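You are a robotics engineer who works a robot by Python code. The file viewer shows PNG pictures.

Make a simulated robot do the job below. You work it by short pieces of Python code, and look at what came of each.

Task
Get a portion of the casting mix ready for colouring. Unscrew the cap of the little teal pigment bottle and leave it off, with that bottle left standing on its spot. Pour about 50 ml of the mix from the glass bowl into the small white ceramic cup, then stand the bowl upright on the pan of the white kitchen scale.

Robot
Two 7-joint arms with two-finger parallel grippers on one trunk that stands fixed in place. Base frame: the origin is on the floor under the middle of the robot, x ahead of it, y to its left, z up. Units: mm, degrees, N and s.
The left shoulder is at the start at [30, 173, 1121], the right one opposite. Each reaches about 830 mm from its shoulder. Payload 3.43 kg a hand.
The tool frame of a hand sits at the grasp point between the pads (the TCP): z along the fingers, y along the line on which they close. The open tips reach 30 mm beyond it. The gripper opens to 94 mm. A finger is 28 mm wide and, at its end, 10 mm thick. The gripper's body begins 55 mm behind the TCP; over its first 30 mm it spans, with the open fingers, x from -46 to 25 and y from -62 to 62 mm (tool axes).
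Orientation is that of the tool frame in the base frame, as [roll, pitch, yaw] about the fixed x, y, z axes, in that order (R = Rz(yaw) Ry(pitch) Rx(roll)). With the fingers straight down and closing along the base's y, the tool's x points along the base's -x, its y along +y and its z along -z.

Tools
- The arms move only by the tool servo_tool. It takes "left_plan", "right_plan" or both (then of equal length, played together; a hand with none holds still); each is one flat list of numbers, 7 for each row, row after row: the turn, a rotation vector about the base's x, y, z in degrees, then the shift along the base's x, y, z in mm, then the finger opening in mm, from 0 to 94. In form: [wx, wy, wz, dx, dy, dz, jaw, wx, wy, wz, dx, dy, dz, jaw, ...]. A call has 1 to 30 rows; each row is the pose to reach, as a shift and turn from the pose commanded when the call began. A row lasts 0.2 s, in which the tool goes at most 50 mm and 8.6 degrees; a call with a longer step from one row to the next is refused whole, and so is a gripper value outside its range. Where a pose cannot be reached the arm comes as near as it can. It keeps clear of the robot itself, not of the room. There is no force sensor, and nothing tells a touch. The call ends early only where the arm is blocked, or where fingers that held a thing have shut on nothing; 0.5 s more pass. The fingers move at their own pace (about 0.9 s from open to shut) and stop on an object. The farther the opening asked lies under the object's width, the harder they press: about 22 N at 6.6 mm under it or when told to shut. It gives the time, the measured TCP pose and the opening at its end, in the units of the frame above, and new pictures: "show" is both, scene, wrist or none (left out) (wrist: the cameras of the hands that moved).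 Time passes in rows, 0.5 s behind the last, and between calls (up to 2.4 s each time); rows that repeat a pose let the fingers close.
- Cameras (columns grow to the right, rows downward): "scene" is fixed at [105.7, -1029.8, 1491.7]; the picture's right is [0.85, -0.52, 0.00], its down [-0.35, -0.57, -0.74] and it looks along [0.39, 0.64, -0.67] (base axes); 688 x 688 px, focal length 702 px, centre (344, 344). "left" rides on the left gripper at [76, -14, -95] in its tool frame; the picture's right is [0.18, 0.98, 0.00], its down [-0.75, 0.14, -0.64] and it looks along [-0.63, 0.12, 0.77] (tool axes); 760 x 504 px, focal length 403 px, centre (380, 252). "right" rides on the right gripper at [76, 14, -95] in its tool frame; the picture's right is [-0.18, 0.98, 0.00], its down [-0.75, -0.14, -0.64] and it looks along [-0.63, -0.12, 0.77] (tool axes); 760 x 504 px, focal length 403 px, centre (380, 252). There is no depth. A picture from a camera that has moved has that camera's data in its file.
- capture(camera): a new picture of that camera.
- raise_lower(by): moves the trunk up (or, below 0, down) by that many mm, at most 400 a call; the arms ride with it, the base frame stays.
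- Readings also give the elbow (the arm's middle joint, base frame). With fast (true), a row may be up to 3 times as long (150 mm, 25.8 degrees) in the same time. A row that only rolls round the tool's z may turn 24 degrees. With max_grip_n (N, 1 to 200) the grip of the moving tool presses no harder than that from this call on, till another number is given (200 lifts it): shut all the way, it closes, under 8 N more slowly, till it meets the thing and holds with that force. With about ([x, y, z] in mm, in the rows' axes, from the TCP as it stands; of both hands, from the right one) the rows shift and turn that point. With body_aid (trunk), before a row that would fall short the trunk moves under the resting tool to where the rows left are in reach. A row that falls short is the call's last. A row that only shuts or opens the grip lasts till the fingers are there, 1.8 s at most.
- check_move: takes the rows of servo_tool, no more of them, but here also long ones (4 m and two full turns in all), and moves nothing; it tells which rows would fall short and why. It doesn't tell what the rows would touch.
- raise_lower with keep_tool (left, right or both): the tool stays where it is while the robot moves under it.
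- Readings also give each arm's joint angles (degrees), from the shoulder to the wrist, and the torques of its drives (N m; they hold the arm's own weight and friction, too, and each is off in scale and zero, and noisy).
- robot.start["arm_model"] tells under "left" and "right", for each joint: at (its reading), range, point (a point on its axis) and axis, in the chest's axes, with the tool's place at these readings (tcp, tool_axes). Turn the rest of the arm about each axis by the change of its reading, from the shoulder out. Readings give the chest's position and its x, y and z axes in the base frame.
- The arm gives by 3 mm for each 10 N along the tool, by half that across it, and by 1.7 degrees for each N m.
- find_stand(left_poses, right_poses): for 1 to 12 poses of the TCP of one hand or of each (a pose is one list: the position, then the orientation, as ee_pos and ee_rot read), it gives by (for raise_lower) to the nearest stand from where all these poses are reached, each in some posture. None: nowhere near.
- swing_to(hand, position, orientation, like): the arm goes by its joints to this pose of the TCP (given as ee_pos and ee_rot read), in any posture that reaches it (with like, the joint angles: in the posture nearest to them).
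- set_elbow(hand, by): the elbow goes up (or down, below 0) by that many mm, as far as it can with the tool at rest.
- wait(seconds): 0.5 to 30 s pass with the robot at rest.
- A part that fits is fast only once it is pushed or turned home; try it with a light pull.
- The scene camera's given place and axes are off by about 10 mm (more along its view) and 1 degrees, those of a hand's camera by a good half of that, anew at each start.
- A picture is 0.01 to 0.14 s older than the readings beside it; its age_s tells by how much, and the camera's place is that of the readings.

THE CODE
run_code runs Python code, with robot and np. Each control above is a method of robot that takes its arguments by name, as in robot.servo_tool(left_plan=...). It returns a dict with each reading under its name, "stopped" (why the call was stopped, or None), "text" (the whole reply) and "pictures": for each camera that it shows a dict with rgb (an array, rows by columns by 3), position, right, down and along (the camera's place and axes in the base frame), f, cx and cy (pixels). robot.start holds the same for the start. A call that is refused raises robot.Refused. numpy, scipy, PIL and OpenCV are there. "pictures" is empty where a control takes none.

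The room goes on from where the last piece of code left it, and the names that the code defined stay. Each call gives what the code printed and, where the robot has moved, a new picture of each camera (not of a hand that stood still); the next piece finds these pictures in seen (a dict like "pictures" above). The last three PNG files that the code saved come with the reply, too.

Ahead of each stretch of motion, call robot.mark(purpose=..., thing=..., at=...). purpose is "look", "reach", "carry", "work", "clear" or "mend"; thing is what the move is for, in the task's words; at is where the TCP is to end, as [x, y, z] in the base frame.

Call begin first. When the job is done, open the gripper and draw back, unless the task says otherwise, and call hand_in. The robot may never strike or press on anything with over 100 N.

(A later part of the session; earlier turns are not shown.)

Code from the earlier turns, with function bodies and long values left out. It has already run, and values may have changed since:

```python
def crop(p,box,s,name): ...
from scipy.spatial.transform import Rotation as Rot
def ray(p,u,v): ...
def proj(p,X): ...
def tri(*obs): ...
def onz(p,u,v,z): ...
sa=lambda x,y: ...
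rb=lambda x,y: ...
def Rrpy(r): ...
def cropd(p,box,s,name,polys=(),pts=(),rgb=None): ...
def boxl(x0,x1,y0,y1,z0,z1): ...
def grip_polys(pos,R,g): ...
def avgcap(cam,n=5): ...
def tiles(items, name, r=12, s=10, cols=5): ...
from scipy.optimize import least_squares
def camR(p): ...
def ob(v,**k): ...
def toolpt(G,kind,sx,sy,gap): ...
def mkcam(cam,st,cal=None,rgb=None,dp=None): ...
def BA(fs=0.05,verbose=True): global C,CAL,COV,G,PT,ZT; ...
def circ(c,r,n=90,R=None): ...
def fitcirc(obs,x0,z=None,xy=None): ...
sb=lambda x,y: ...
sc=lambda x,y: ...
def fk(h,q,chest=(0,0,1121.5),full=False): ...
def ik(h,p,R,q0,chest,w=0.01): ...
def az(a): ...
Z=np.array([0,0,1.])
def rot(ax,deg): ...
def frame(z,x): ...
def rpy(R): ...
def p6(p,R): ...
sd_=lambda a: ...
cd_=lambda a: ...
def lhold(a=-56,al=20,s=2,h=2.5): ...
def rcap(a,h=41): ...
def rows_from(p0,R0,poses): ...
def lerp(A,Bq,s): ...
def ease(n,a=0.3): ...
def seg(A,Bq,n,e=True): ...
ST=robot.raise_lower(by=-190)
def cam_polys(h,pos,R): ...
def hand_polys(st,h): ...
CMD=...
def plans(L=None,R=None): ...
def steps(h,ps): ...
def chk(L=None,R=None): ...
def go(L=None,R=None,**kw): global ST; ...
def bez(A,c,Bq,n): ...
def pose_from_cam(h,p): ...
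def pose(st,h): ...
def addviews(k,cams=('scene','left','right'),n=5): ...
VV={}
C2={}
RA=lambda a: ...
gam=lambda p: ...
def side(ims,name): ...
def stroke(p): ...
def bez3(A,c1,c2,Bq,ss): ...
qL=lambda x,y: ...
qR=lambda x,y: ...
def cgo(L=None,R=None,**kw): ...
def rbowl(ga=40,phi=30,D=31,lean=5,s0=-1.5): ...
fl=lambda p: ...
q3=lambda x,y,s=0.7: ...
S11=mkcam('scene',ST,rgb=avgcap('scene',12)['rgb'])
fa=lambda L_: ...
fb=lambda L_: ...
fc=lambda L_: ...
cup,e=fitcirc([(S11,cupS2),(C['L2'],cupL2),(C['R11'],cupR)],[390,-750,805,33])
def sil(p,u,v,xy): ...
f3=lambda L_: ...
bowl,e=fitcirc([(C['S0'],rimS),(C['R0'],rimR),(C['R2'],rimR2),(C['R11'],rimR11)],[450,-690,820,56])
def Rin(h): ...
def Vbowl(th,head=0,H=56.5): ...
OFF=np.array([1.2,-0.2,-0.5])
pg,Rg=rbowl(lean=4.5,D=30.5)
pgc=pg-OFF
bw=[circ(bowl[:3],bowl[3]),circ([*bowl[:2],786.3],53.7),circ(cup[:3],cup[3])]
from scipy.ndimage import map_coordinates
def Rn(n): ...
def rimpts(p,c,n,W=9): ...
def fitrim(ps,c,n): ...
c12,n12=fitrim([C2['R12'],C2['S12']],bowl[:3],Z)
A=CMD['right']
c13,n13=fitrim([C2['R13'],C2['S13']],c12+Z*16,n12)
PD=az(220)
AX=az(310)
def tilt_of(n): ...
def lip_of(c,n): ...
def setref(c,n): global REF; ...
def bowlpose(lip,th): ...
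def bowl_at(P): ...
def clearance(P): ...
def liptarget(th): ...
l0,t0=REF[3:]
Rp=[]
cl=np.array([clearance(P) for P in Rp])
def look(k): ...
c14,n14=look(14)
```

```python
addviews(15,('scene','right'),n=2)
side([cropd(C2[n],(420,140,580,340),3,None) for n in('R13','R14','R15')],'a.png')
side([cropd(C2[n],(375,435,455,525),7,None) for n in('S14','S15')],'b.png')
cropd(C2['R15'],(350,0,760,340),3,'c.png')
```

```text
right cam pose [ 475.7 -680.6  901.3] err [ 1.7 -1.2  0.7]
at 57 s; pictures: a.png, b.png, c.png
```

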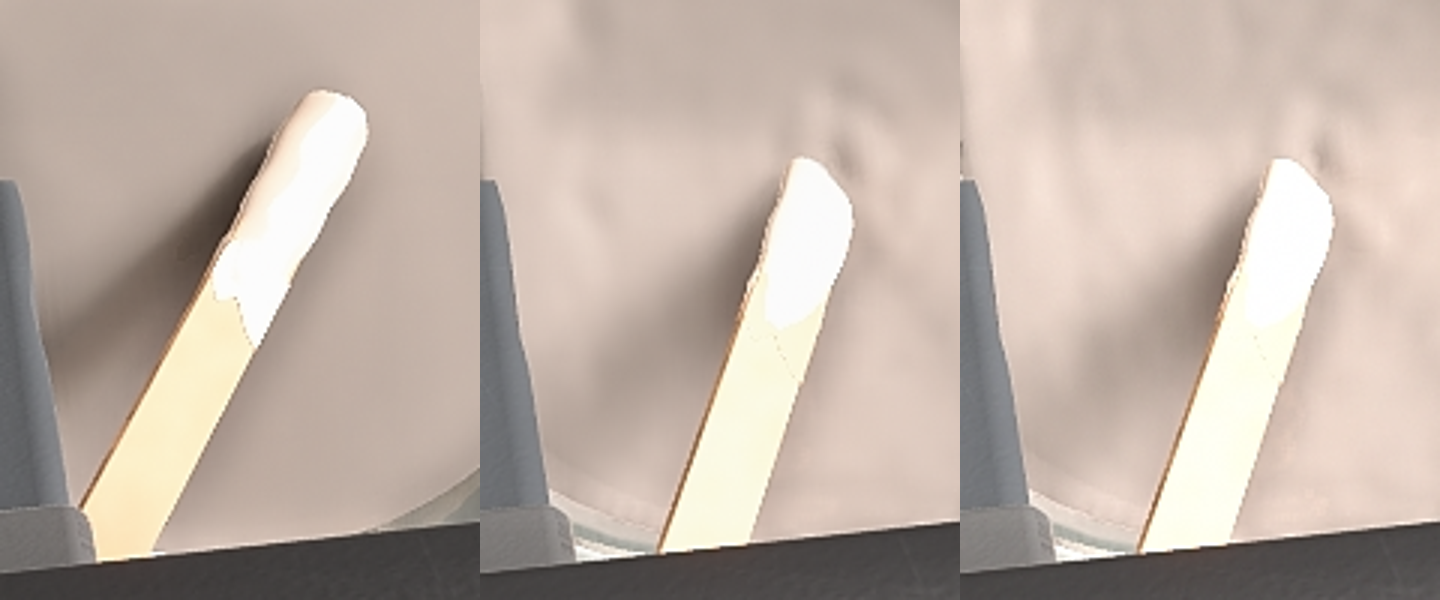

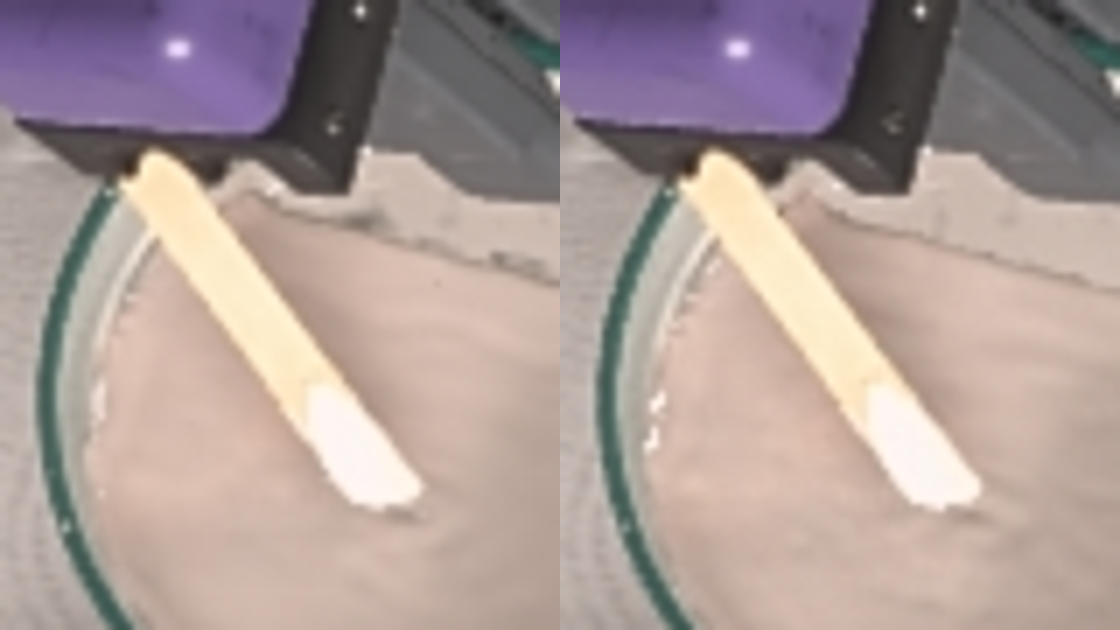

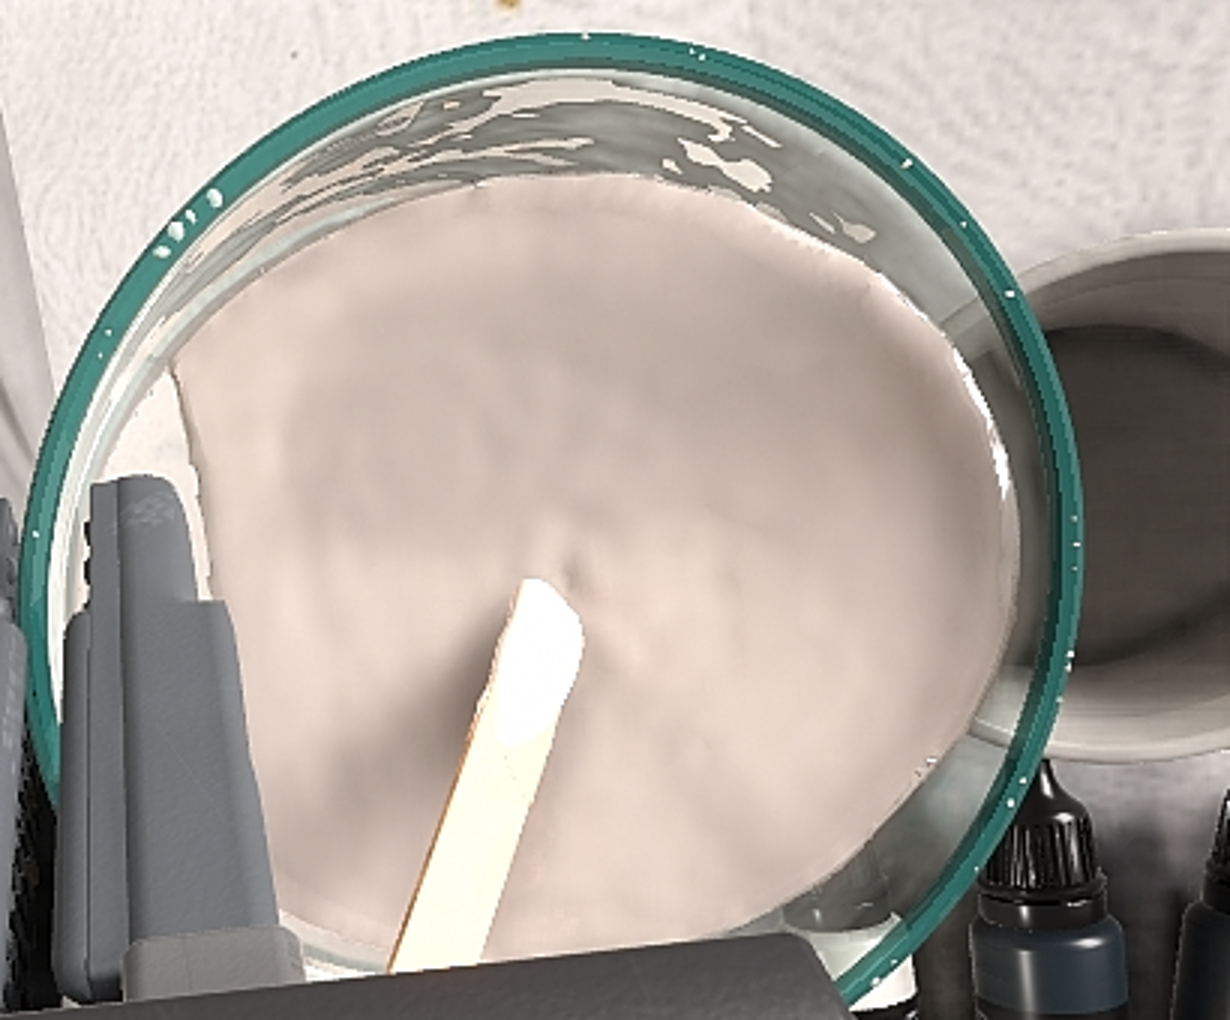

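```python
def plane(p,a,b):
    o,d1=ray(p,*a);_,d2=ray(p,*b);n=np.cross(d1,d2);n/=np.linalg.norm(n);return n,n@o
def stickline(pl,c,n):
    (n1,k1),(n2,k2)=pl;d=np.cross(n1,n2);print('plane angle',np.degrees(np.arcsin(np.linalg.norm(d))));d/=np.linalg.norm(d);d*=np.sign(d@n)
    T=Rot.align_vectors([n],[Z])[0].as_matrix();out=[]
    for h in(2.5,-53.5):
        X=np.linalg.solve(np.array([n1,n2,n]),[k1,k2,n@c+h]);q=T.T@(X-c);out.append(q);print(q,'r',np.hypot(*q[:2]).round(1),'az',np.degrees(np.arctan2(q[1],q[0])).round(1)%360)
    return out
def stick1(pl,c,n):
    T=Rot.align_vectors([n],[Z])[0].as_matrix();o=[]
    for h,r,rg in((2.5,57,(50,170)),(-53.5,48,(190,330))):
        A_=np.arange(*rg,.25);e=[abs(pl[0]@(c+T@(az(a)*r+Z*h))-pl[1]) for a in A_];o.append(float(A_[np.argmin(e)]))
    return o
pl13=[plane(C2['R13'],(420+335/3,140+110/3),(420+120/3,140+530/3)),plane(C2['S13'],(360+398/5,400+570/5),(360+240/5,400+220/5))]
pl15=[plane(C2['R15'],(420+(1300-960)/3,140+195/3),(420+(1184-960)/3,140+548/3)),plane(C2['S15'],(375+(945-560)/7,435+495/7),(375+(715-560)/7,435+185/7))]
stickline(pl13,c13,n13);stickline(pl15,c14,n14)
print([stick1(p,c13,n13) for p in pl13],[stick1(p,c14,n14) for p in pl15])
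def ratio(ac,al,th,p):
    d=az(ac)*57+Z*56-az(al)*48;d/=np.linalg.norm(d);t=az(ac+90);nr=np.cross(d,t);nr/=np.linalg.norm(nr);m=np.cross(nr,d)
    g=-Z*cd_(th)+az(p)*sd_(th);return round(float((g@m)/(-g@nr)),2)
a13=stick1(pl13[0],c13,n13);a15=stick1(pl15[0],c14,n14)
print([ratio(*a13,t,220) for t in(3,15,20,25,29)],ratio(*a15,29,220))
for p in(220,230,240,245,250,260,270): print(p,[ratio(*a15,t,p) for t in(29,35,40,43)])
sh=np.array([30,-173.4,931.5])
A,c,n=CMD['right'],c14,n14;Tb=Rot.align_vectors([n],[Z])[0].as_matrix()
HB=(Tb.T@(A[0]-c),Tb.T@A[1])   # hand in bowl frame
def hand_for(lip,th,pb,pw):
    T=rot(az(pw+90),th)@rot(Z,pw-pb);c=lip-T@(az(pb)*bowl[3]);return (c+T@HB[0],T@HB[1],0)
for pb in(220,230,240,245,250,260):
    o=[]
    for pw in(210,220,230,240,250,260,280):
        P=hand_for(np.r_[cup[:2],830]-az(pw)*15,41,pb,pw);w=P[0]-P[1]@Z*205-sh;o.append((pw,round(np.hypot(*w[:2])),round(w[2])))
    print(pb,o)
```

```text
plane angle 42.39778939419553
[ 0.6 55.   2.5] r 55.1 az 89.4
[ -8.9 -46.4 -53.5] r 47.2 az 259.1
plane angle 28.94280614328446
[-14.7  58.3   2.5] r 60.1 az 104.2
[-10.9 -40.8 -53.5] r 42.3 az 255.0
[[89.75, 259.5], [89.0, 259.0]] [[104.0, 259.0], [105.0, 257.0]]
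[0.0, 0.2, 0.3, 0.41, 0.51] 0.49
220 [0.49, 0.67, 0.87, 1.01]
230 [0.43, 0.61, 0.8, 0.95]
240 [0.34, 0.51, 0.69, 0.83]
245 [0.29, 0.44, 0.61, 0.74]
250 [0.23, 0.36, 0.51, 0.63]
260 [0.1, 0.18, 0.27, 0.35]
270 [-0.06, -0.04, -0.02, 0.0]
220 [(210, 578, 124), (220, 579, 124), (230, 584, 124), (240, 592, 124), (250, 604, 124), (260, 618, 124), (280, 652, 124)]
230 [(210, 594, 135), (220, 592, 135), (230, 593, 135), (240, 598, 135), (250, 606, 135), (260, 616, 135), (280, 643, 135)]
240 [(210, 613, 145), (220, 609, 145), (230, 607, 145), (240, 608, 145), (250, 612, 145), (260, 618, 145), (280, 637, 145)]
245 [(210, 623, 149), (220, 618, 149), (230, 615, 149), (240, 615, 149), (250, 617, 149), (260, 621, 149), (280, 636, 149)]
250 [(210, 634, 152), (220, 628, 152), (230, 624, 152), (240, 622, 152), (250, 623, 152), (260, 625, 152), (280, 635, 152)]
260 [(210, 657, 157), (220, 650, 157), (230, 644, 157), (240, 639, 157), (250, 637, 157), (260, 635, 157), (280, 637, 157)]
at 57 s; pictures: none, as the robot has not moved
```

```python
def tilt_to(a,b,n,e=True):
    ss=ease(n,.2) if e else np.arange(1,n+1)/n
    return [bowlpose(liptarget(a+(b-a)*s),a+(b-a)*s) for s in ss]
Rp=tilt_to(29,35.5,14);print(np.array([clearance(P) for P in Rp]).T)
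robot.mark(purpose='work',thing='pour the mix from the glass bowl into the small white ceramic cup',at=fl(Rp[-1][0]))
cgo(None,Rp,show='both');first=ST['pictures']
def look(k,n=2):
    addviews(k,('scene','right'),n=n)
    c,n=bowl_at(CMD['right']);print('expected',c,tilt_of(n))
    c,n=fitrim([C2[f'R{k}'],C2[f'S{k}']],c,n);print('lip',lip_of(c,n)-cup[:3])
    cropd(C2[f'S{k}'],(365,450,505,630),6,'a.png')
    cropd(C2[f'R{k}'],(350,0,760,340),3,'b.png')
    return c,n
c16,n16=look(16)
crop(first['scene'],(365,450,505,630),5,'c.png')
```

```text
[[  3.7   3.7   3.6   3.6   3.6   3.5   3.5   3.5   3.4   3.4   3.4   3.3   3.3   3.3]
 [792.6 792.3 791.8 791.3 790.9 790.5 790.1 789.8 789.4 789.1 788.8 788.5 788.4 788.3]]
t 59.9 stopped None chest [-0.4, 0.1, 931.7]
left [ 392.2 -255.1  834.3] err [ 0.2 -0.1 -0.7] [-0.1 -0.2 -0.3] gap 60.5 
   q [1.9, 78.2, 57.5, 120.9, 17.1, -60.0, 97.0] tau [-4.95, -12.69, 6.46, -1.58, -0.79, -0.01, -0.01]
right [ 471.4 -684.7  901. ] err [ 2.9 -0.7 -1.7] [ 0.  -0.1 -0.2] gap 8.1 
   q [81.3, 55.5, 85.1, 51.3, -63.2, 60.1, -155.8] tau [-4.15, -19.73, 8.91, -1.93, 0.35, -1.2, -0.07]
right cam pose [ 470.4 -683.9  902.8] err [1.9 0.1 0.1]
expected [ 439.  -715.8  868.1] 35.49999999999999
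rim c [ 440.7 -715.3  867.1] tilt fwd 34.2 side 0.9 [78, 33] rms 0.79
lip [13.4  8.7 32.2]
at 60 s; pictures: scene, right, a.png, b.png, c.png
```

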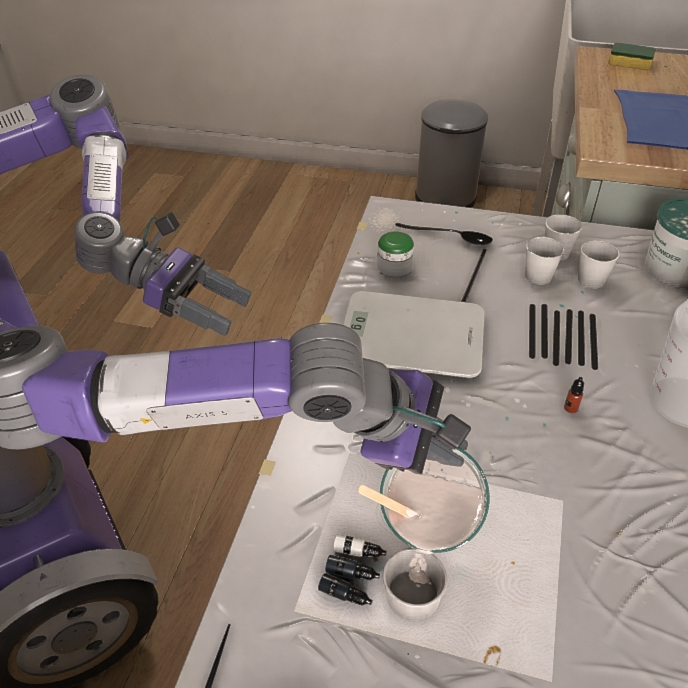

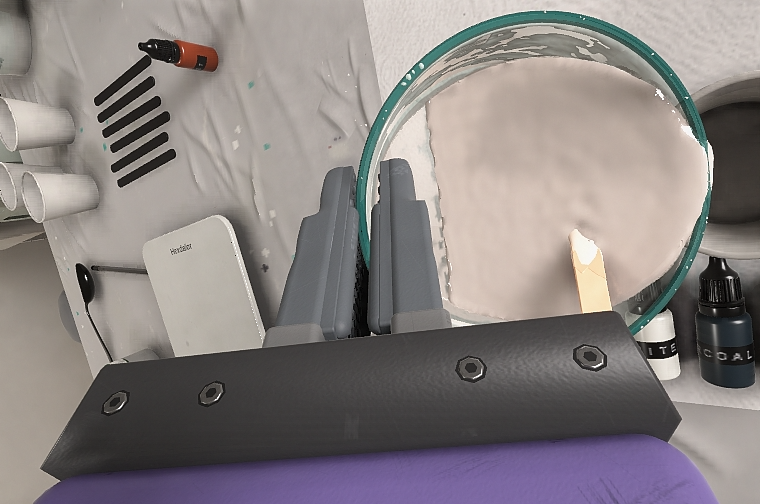

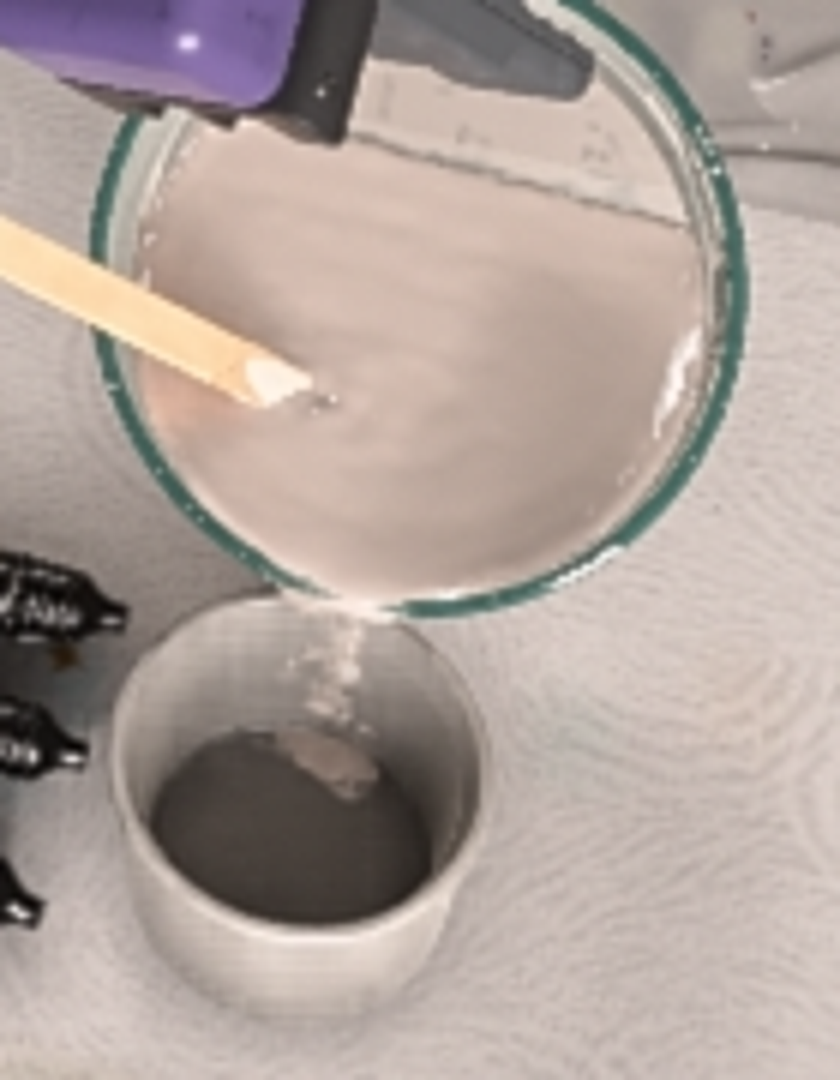

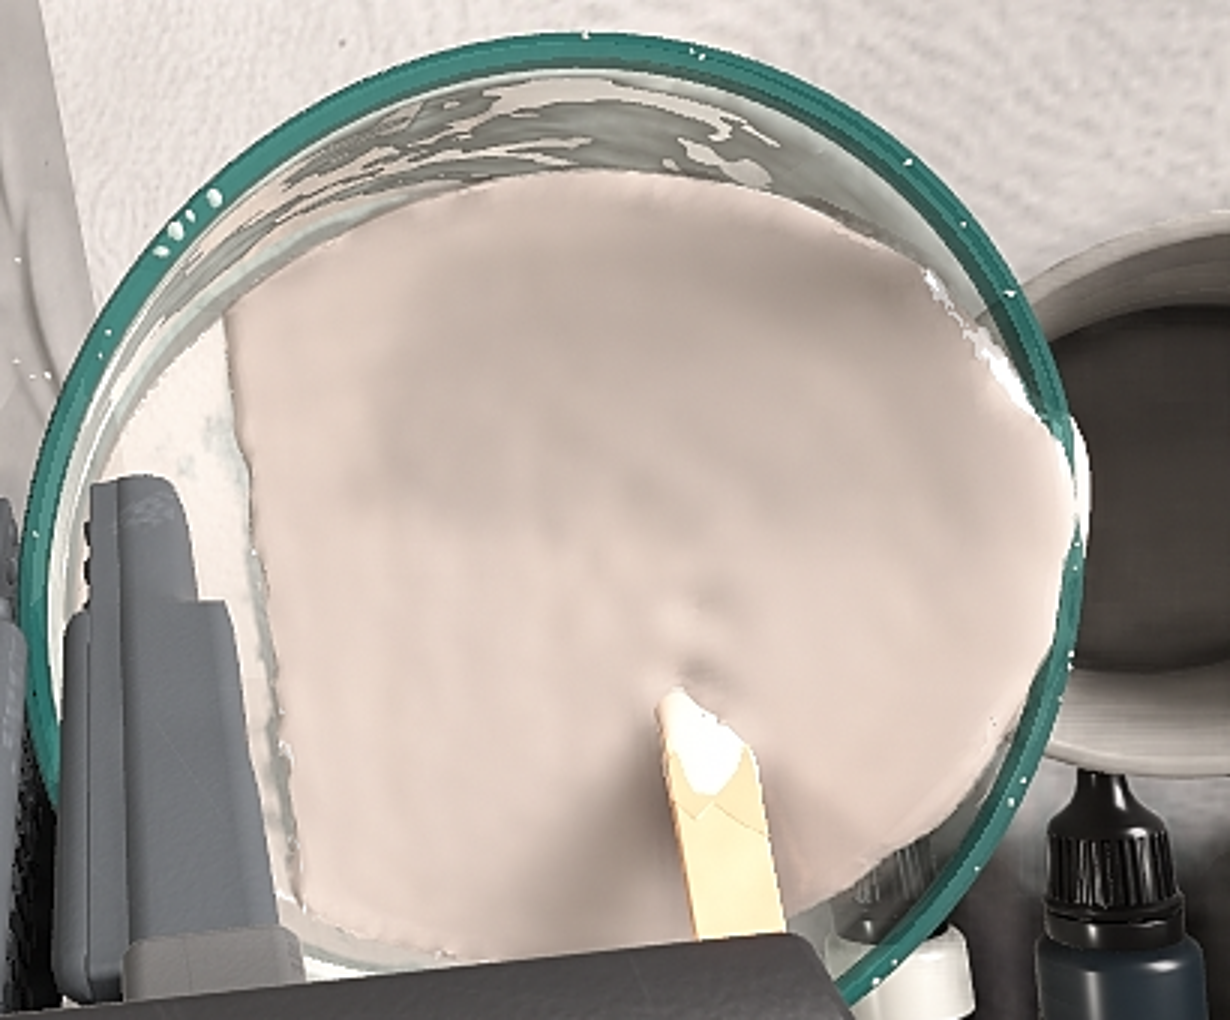

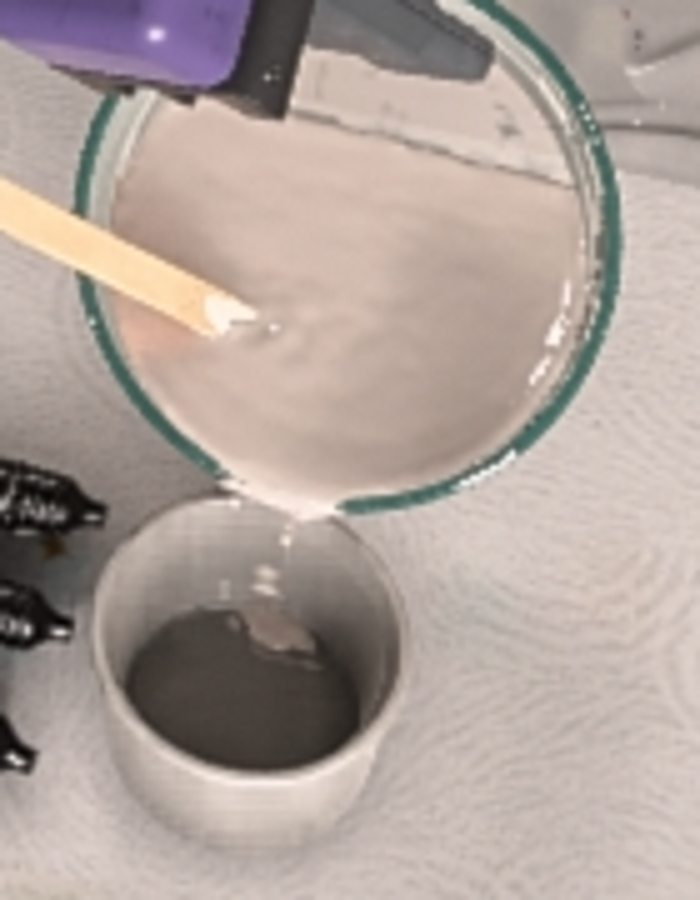

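```python
c17,n17=look(17,1)
def Rcup(z): return 27.3+(z-768)*2.3/27
def Vcup(z): return np.pi*Rcup((z+766)/2)**2*(z-766)/1000
lv=[circ([*cup[:2],z],Rcup(z)) for z in(766,771,776,781,786,791)]
cropd(C2['S17'],(378,535,452,625),12,'c.png',lv+[circ(cup[:3],35)])
print([round(Vcup(z),1) for z in(766,771,776,781,786,791)])
```

```text
right cam pose [ 470.4 -683.9  902.9] err [1.9 0.1 0.2]
expected [ 439.  -715.8  868.1] 35.49999999999999
rim c [ 440.5 -715.4  867.3] tilt fwd 34.4 side 0.9 [81, 49] rms 0.77
lip [13.4  8.7 32.1]
[0.0, 11.7, 23.9, 36.3, 49.2, 62.4]
at 63 s; pictures: a.png, b.png, c.png
```

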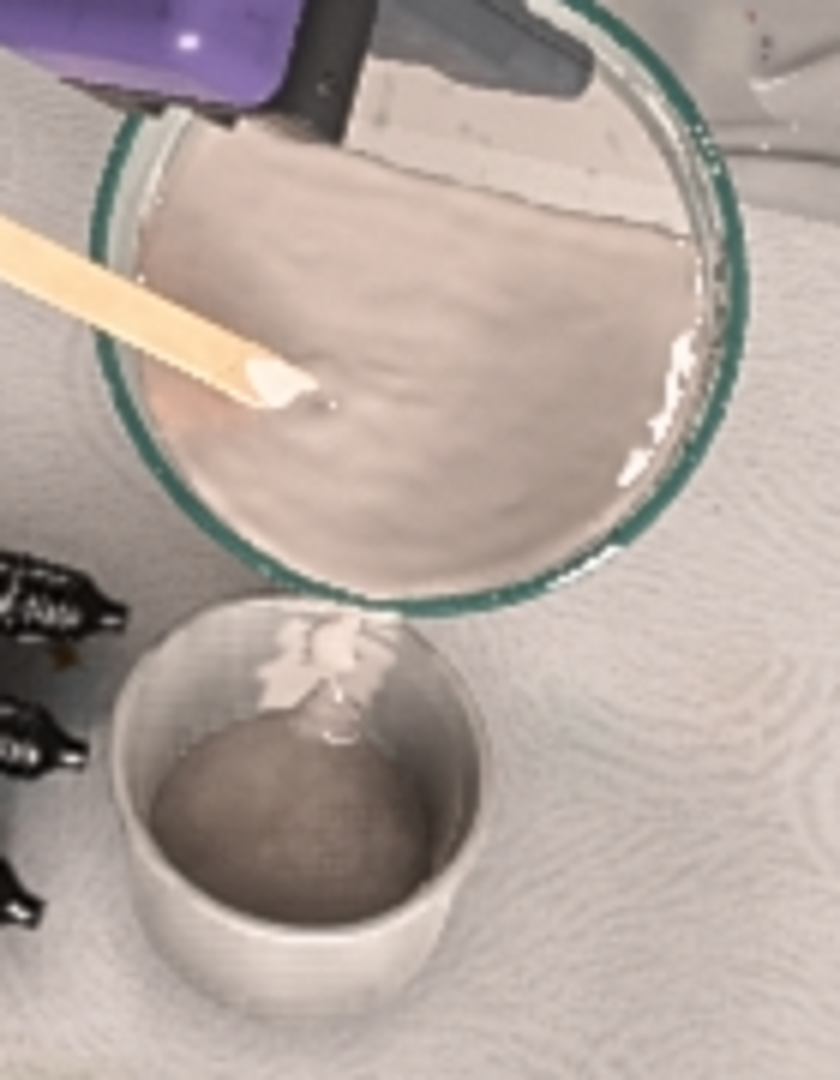

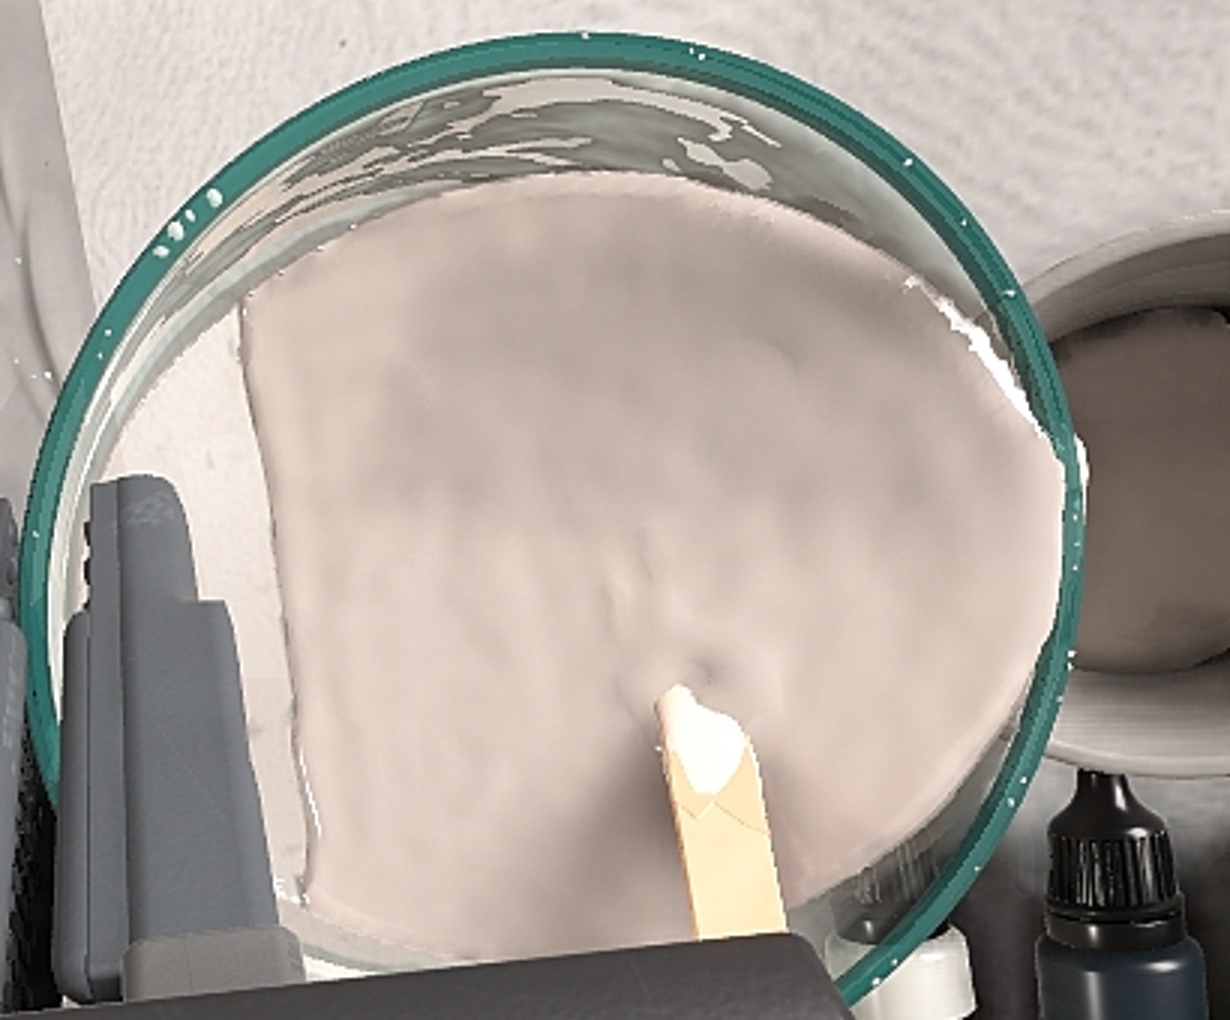

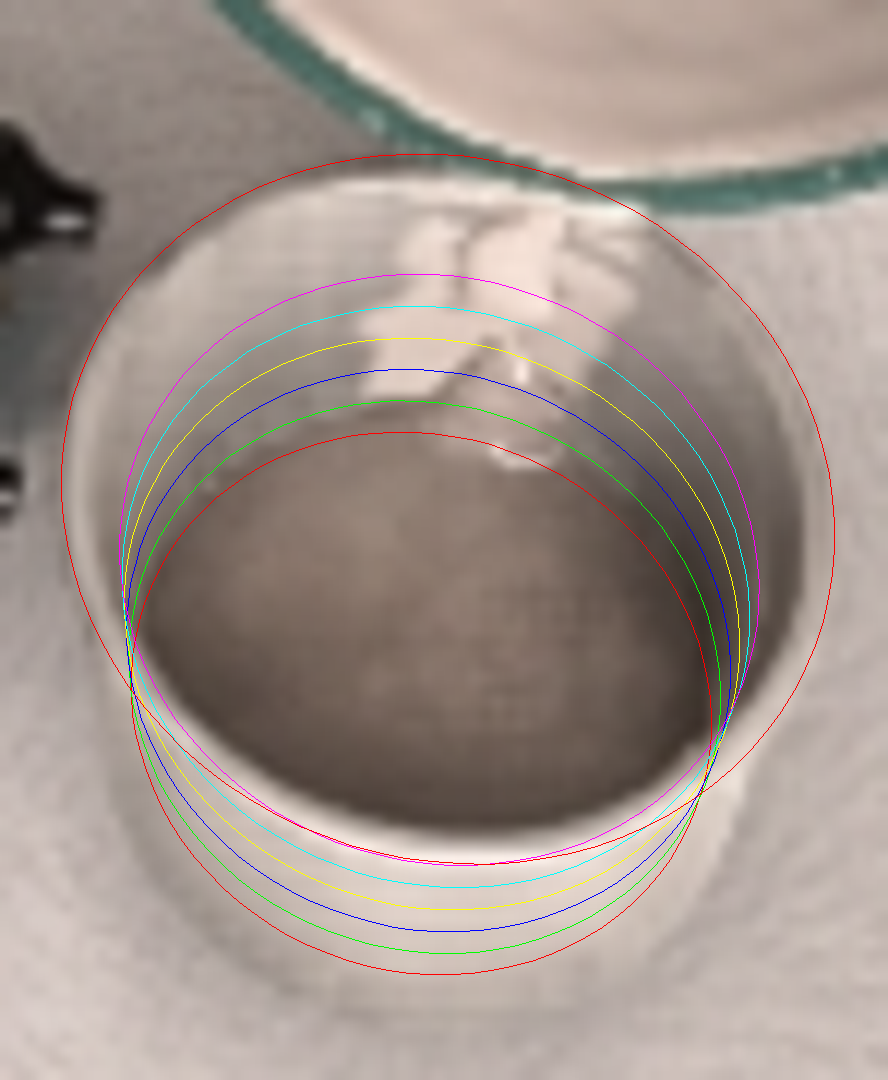

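```python
def lipt(th,f,cl=4.0):
    lo,hi=815,880
    for i in range(14):
        z=(lo+hi)/2
        if clearance(bowlpose(np.r_[cup[:2],z]+PD*f,th))[0]>cl: hi=z
        else: lo=z
    return np.r_[cup[:2],hi]+PD*f
CORR=np.array([-1.6,0.5,0.5])
Rp=[bowlpose(lipt(35.5,-15+28*s,3.3+s)+CORR*s,35.5) for s in ease(9,.4)]
Rp+=[bowlpose(lipt(35.5+3.8*s,13+s,4.3)+CORR,35.5+3.8*s) for s in ease(9,.2)]
print(np.array([np.r_[lip_of(*bowl_at(P))-cup[:3],clearance(P),np.linalg.norm(P[0]-P[1]@Z*205-sh)] for P in Rp]))
robot.mark(purpose='work',thing='pour the mix from the glass bowl into the small white ceramic cup',at=fl(Rp[-1][0]))
cgo(None,Rp,show='both');first=ST['pictures']
c18,n18=look(18,1)
cropd(C2['S18'],(378,535,452,625),12,'c.png',lv+[circ(cup[:3],35)])
```

```text
[[ 10.5   8.8  33.6   3.3 789.9 590. ]
 [  8.4   7.3  36.8   3.4 793.  590.9]
 [  5.4   4.9  41.4   3.5 797.7 592.3]
 [  1.8   2.2  46.9   3.6 803.2 594.1]
 [ -1.8  -0.5  51.    4.1 807.2 595.5]
 [ -5.4  -3.3  50.5   4.5 806.7 595.9]
 [ -8.4  -5.6  49.8   4.6 806.1 596.2]
 [-10.5  -7.1  49.4   4.7 805.6 596.4]
 [-11.5  -7.9  49.2   4.7 805.4 596.5]
 [-11.6  -7.9  49.1   4.7 805.5 596.6]
 [-11.7  -8.   48.8   4.8 805.5 597. ]
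 [-11.8  -8.1  48.5   4.8 805.6 597.3]
 [-11.9  -8.2  48.2   4.9 805.6 597.6]
 [-12.   -8.3  47.9   4.8 805.6 597.9]
 [-12.1  -8.3  47.6   4.7 805.6 598.2]
 [-12.2  -8.4  47.2   4.7 805.6 598.5]
 [-12.2  -8.5  47.    4.7 805.7 598.8]
 [-12.3  -8.5  46.9   4.7 805.7 598.9]]
t 66.8 stopped None chest [-0.4, 0.2, 931.7]
left [ 392.1 -255.1  834.3] err [ 0.1 -0.1 -0.7] [-0.1 -0.2 -0.3] gap 60.5 
   q [1.9, 78.2, 57.5, 120.9, 17.1, -60.0, 97.0] tau [-4.86, -12.68, 6.22, -1.6, -0.79, 0.02, -0.04]
right [ 442.5 -705.4  922.4] err [ 1.4 -0.2 -1. ] [ 0.2 -0.3 -0.3] gap 8.1 
   q [83.7, 55.5, 88.6, 46.0, -58.2, 63.7, -161.8] tau [-3.42, -20.41, 8.1, -1.68, 0.49, -1.17, -0.02]
right cam pose [ 442.2 -705.5  922.5] err [ 1.1 -0.3 -0.9]
expected [ 413.4 -735.5  886. ] 39.3
rim c [ 414.3 -735.   884.5] tilt fwd 38.0 side 0.4 [72, 57] rms 0.67
lip [-11.7  -9.   46.4]
at 67 s; pictures: scene, right, a.png, b.png, c.png
```

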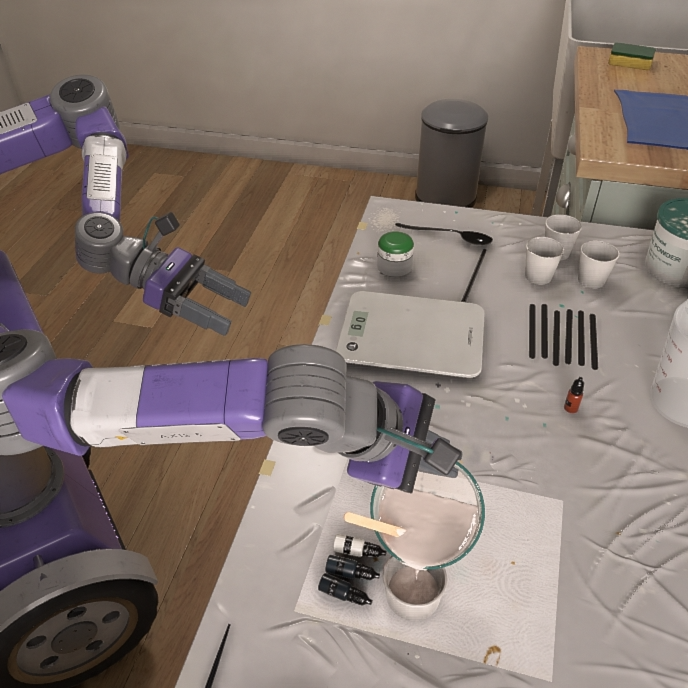

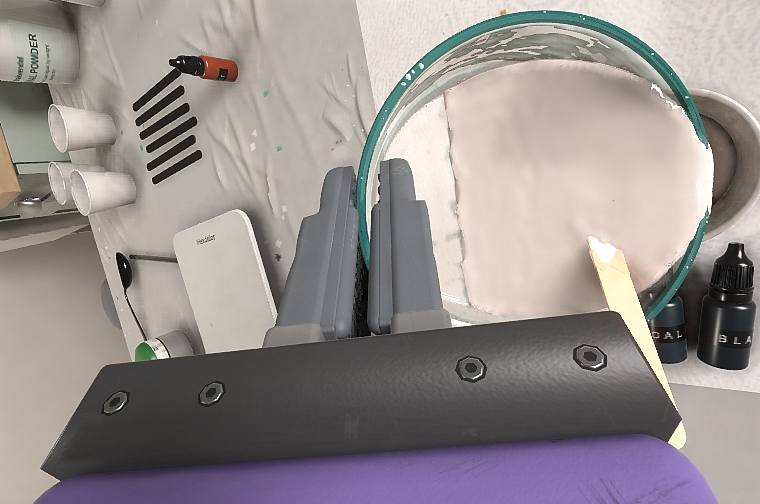

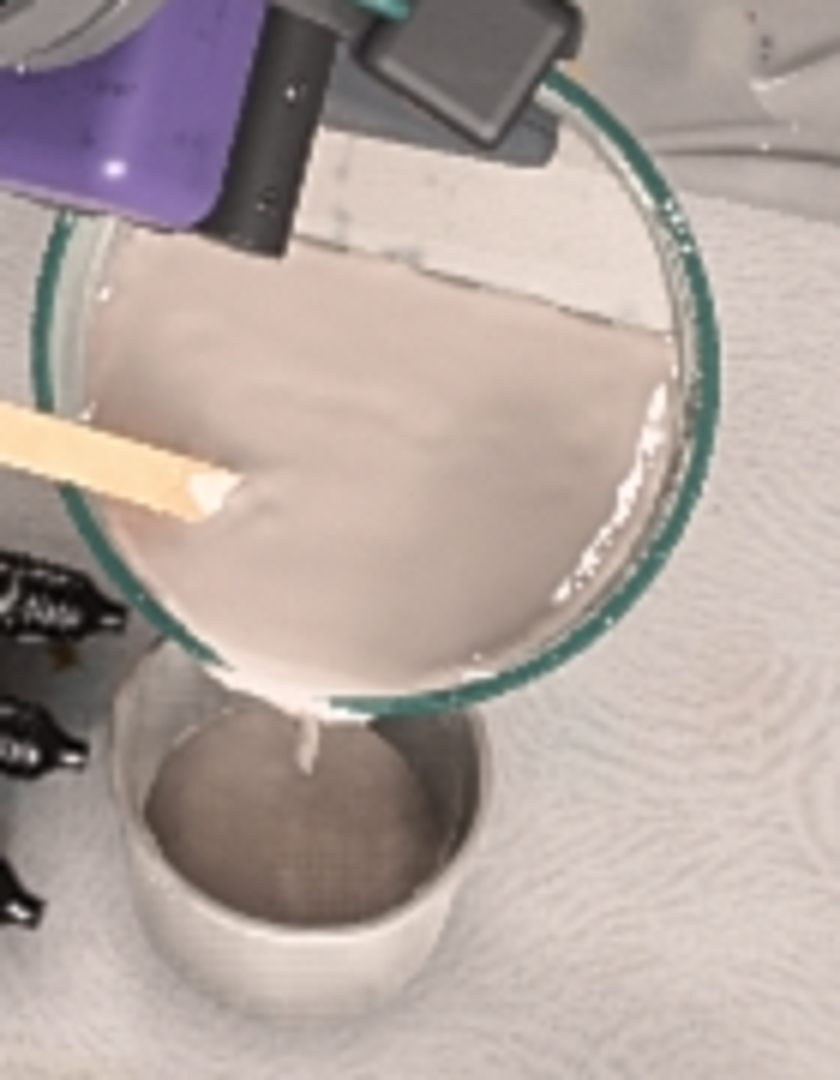

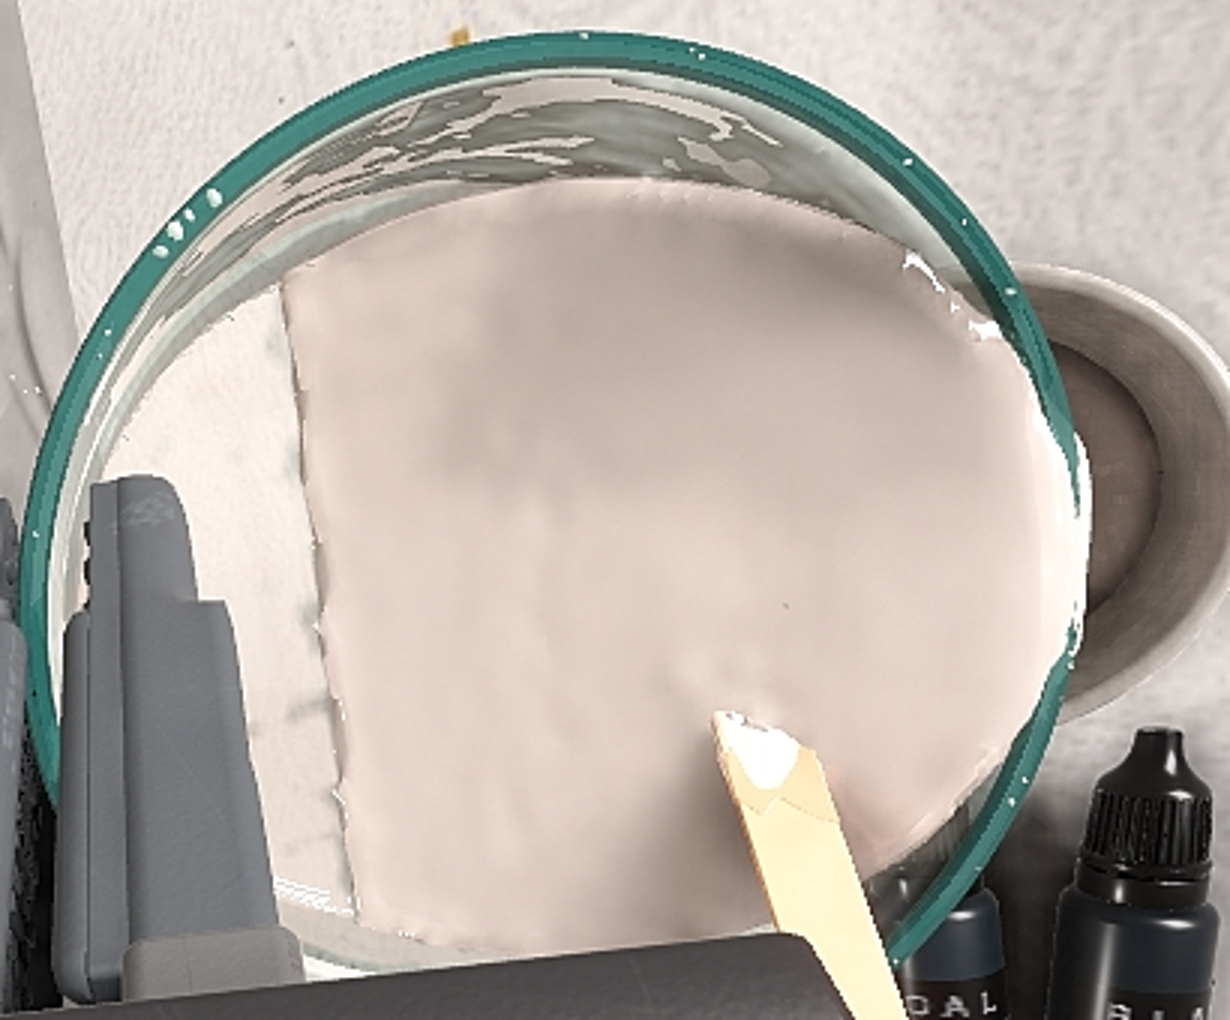

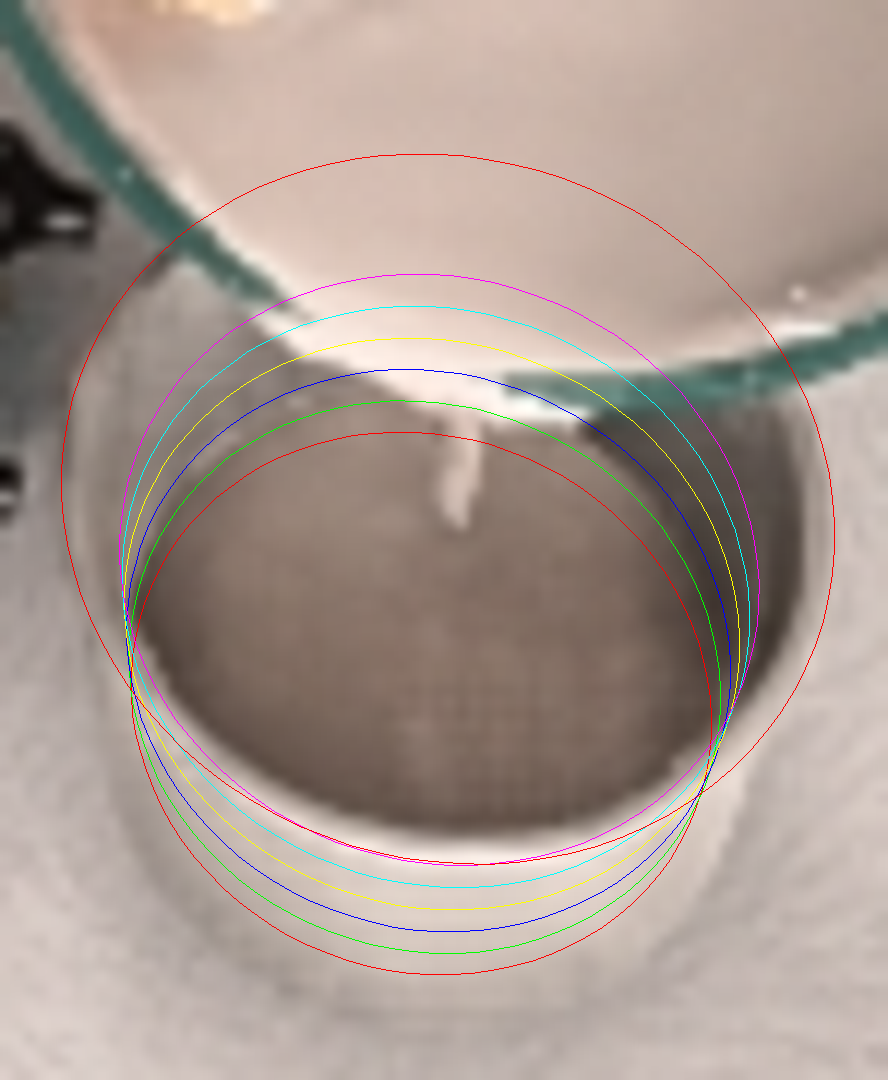

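```python
c19,n19=look(19,1)
side([cropd(C2['S19'],(378,555,452,625),10,None,lv),cropd(C2['R19'],(680,80,760,250),6,None,lv+[circ(cup[:3],35)],rgb=gam(C2['R19']))],'c.png')
fB=lambda L_:[(350+x/3,y/3) for x,y in L_]
def bowlvol(k,pts,th):
    p=C2[f'R{k}'];t,R=pose(VV[f'R{k}'][1],'right');t0_,R0_=pose(VV['R14'][1],'right')
    c=t+R@R0_.T@(c14-t0_);n=R@R0_.T@n14;xs=[]
    f=PD-n*(n@PD);f/=np.linalg.norm(f)
    for u,v in fB(pts):
        o,d=ray(p,u,v);X=o+d*((c-n*55.4-o)@n)/(d@n);xs.append((X-c)@f)
    xf=np.mean(xs);h=(np.arange(400)+.5)*57/400;r=51.6+h*0.078;x=np.clip(xf+h/np.tan(np.radians(th)),-r,r)
    print(k,'tilt',round(tilt_of(n),1),'floor line',np.array(xs),'V',round(np.sum(r*r*np.arccos(x/r)-x*np.sqrt(r*r-x*x))*57/400/1000,1))
bowlvol(15,[(175,375),(195,470),(210,590)],28.5)
bowlvol(16,[(225,320),(250,470),(275,650),(300,880)],35)
bowlvol(17,[(243,320),(265,470),(288,650),(308,850)],35)
bowlvol(18,[(285,300),(308,470),(328,650),(355,880)],38.7)
print(stick1(plane(C2['R18'],*fB([(762,740),(850,935)])),c18,n18))
```

```text
right cam pose [ 442.1 -705.6  922.6] err [ 1.  -0.4 -0.7]
expected [ 413.4 -735.5  886. ] 39.3
rim c [ 414.2 -735.2  884.6] tilt fwd 38.1 side 0.6 [79, 61] rms 0.53
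lip [-11.7  -9.3  46.5]
15 tilt 29.2 floor line [-31.1 -30.  -30.2] V 152.5
16 tilt 35.4 floor line [-22.5 -21.7 -21.4 -22. ] V 156.3
17 tilt 35.4 floor line [-19.9 -19.4 -19.4 -20.2] V 145.8
18 tilt 39.5 floor line [-13.3 -12.9 -13.2 -13.4] V 135.2
[163.75, 203.5]
at 70 s; pictures: a.png, b.png, c.png
```

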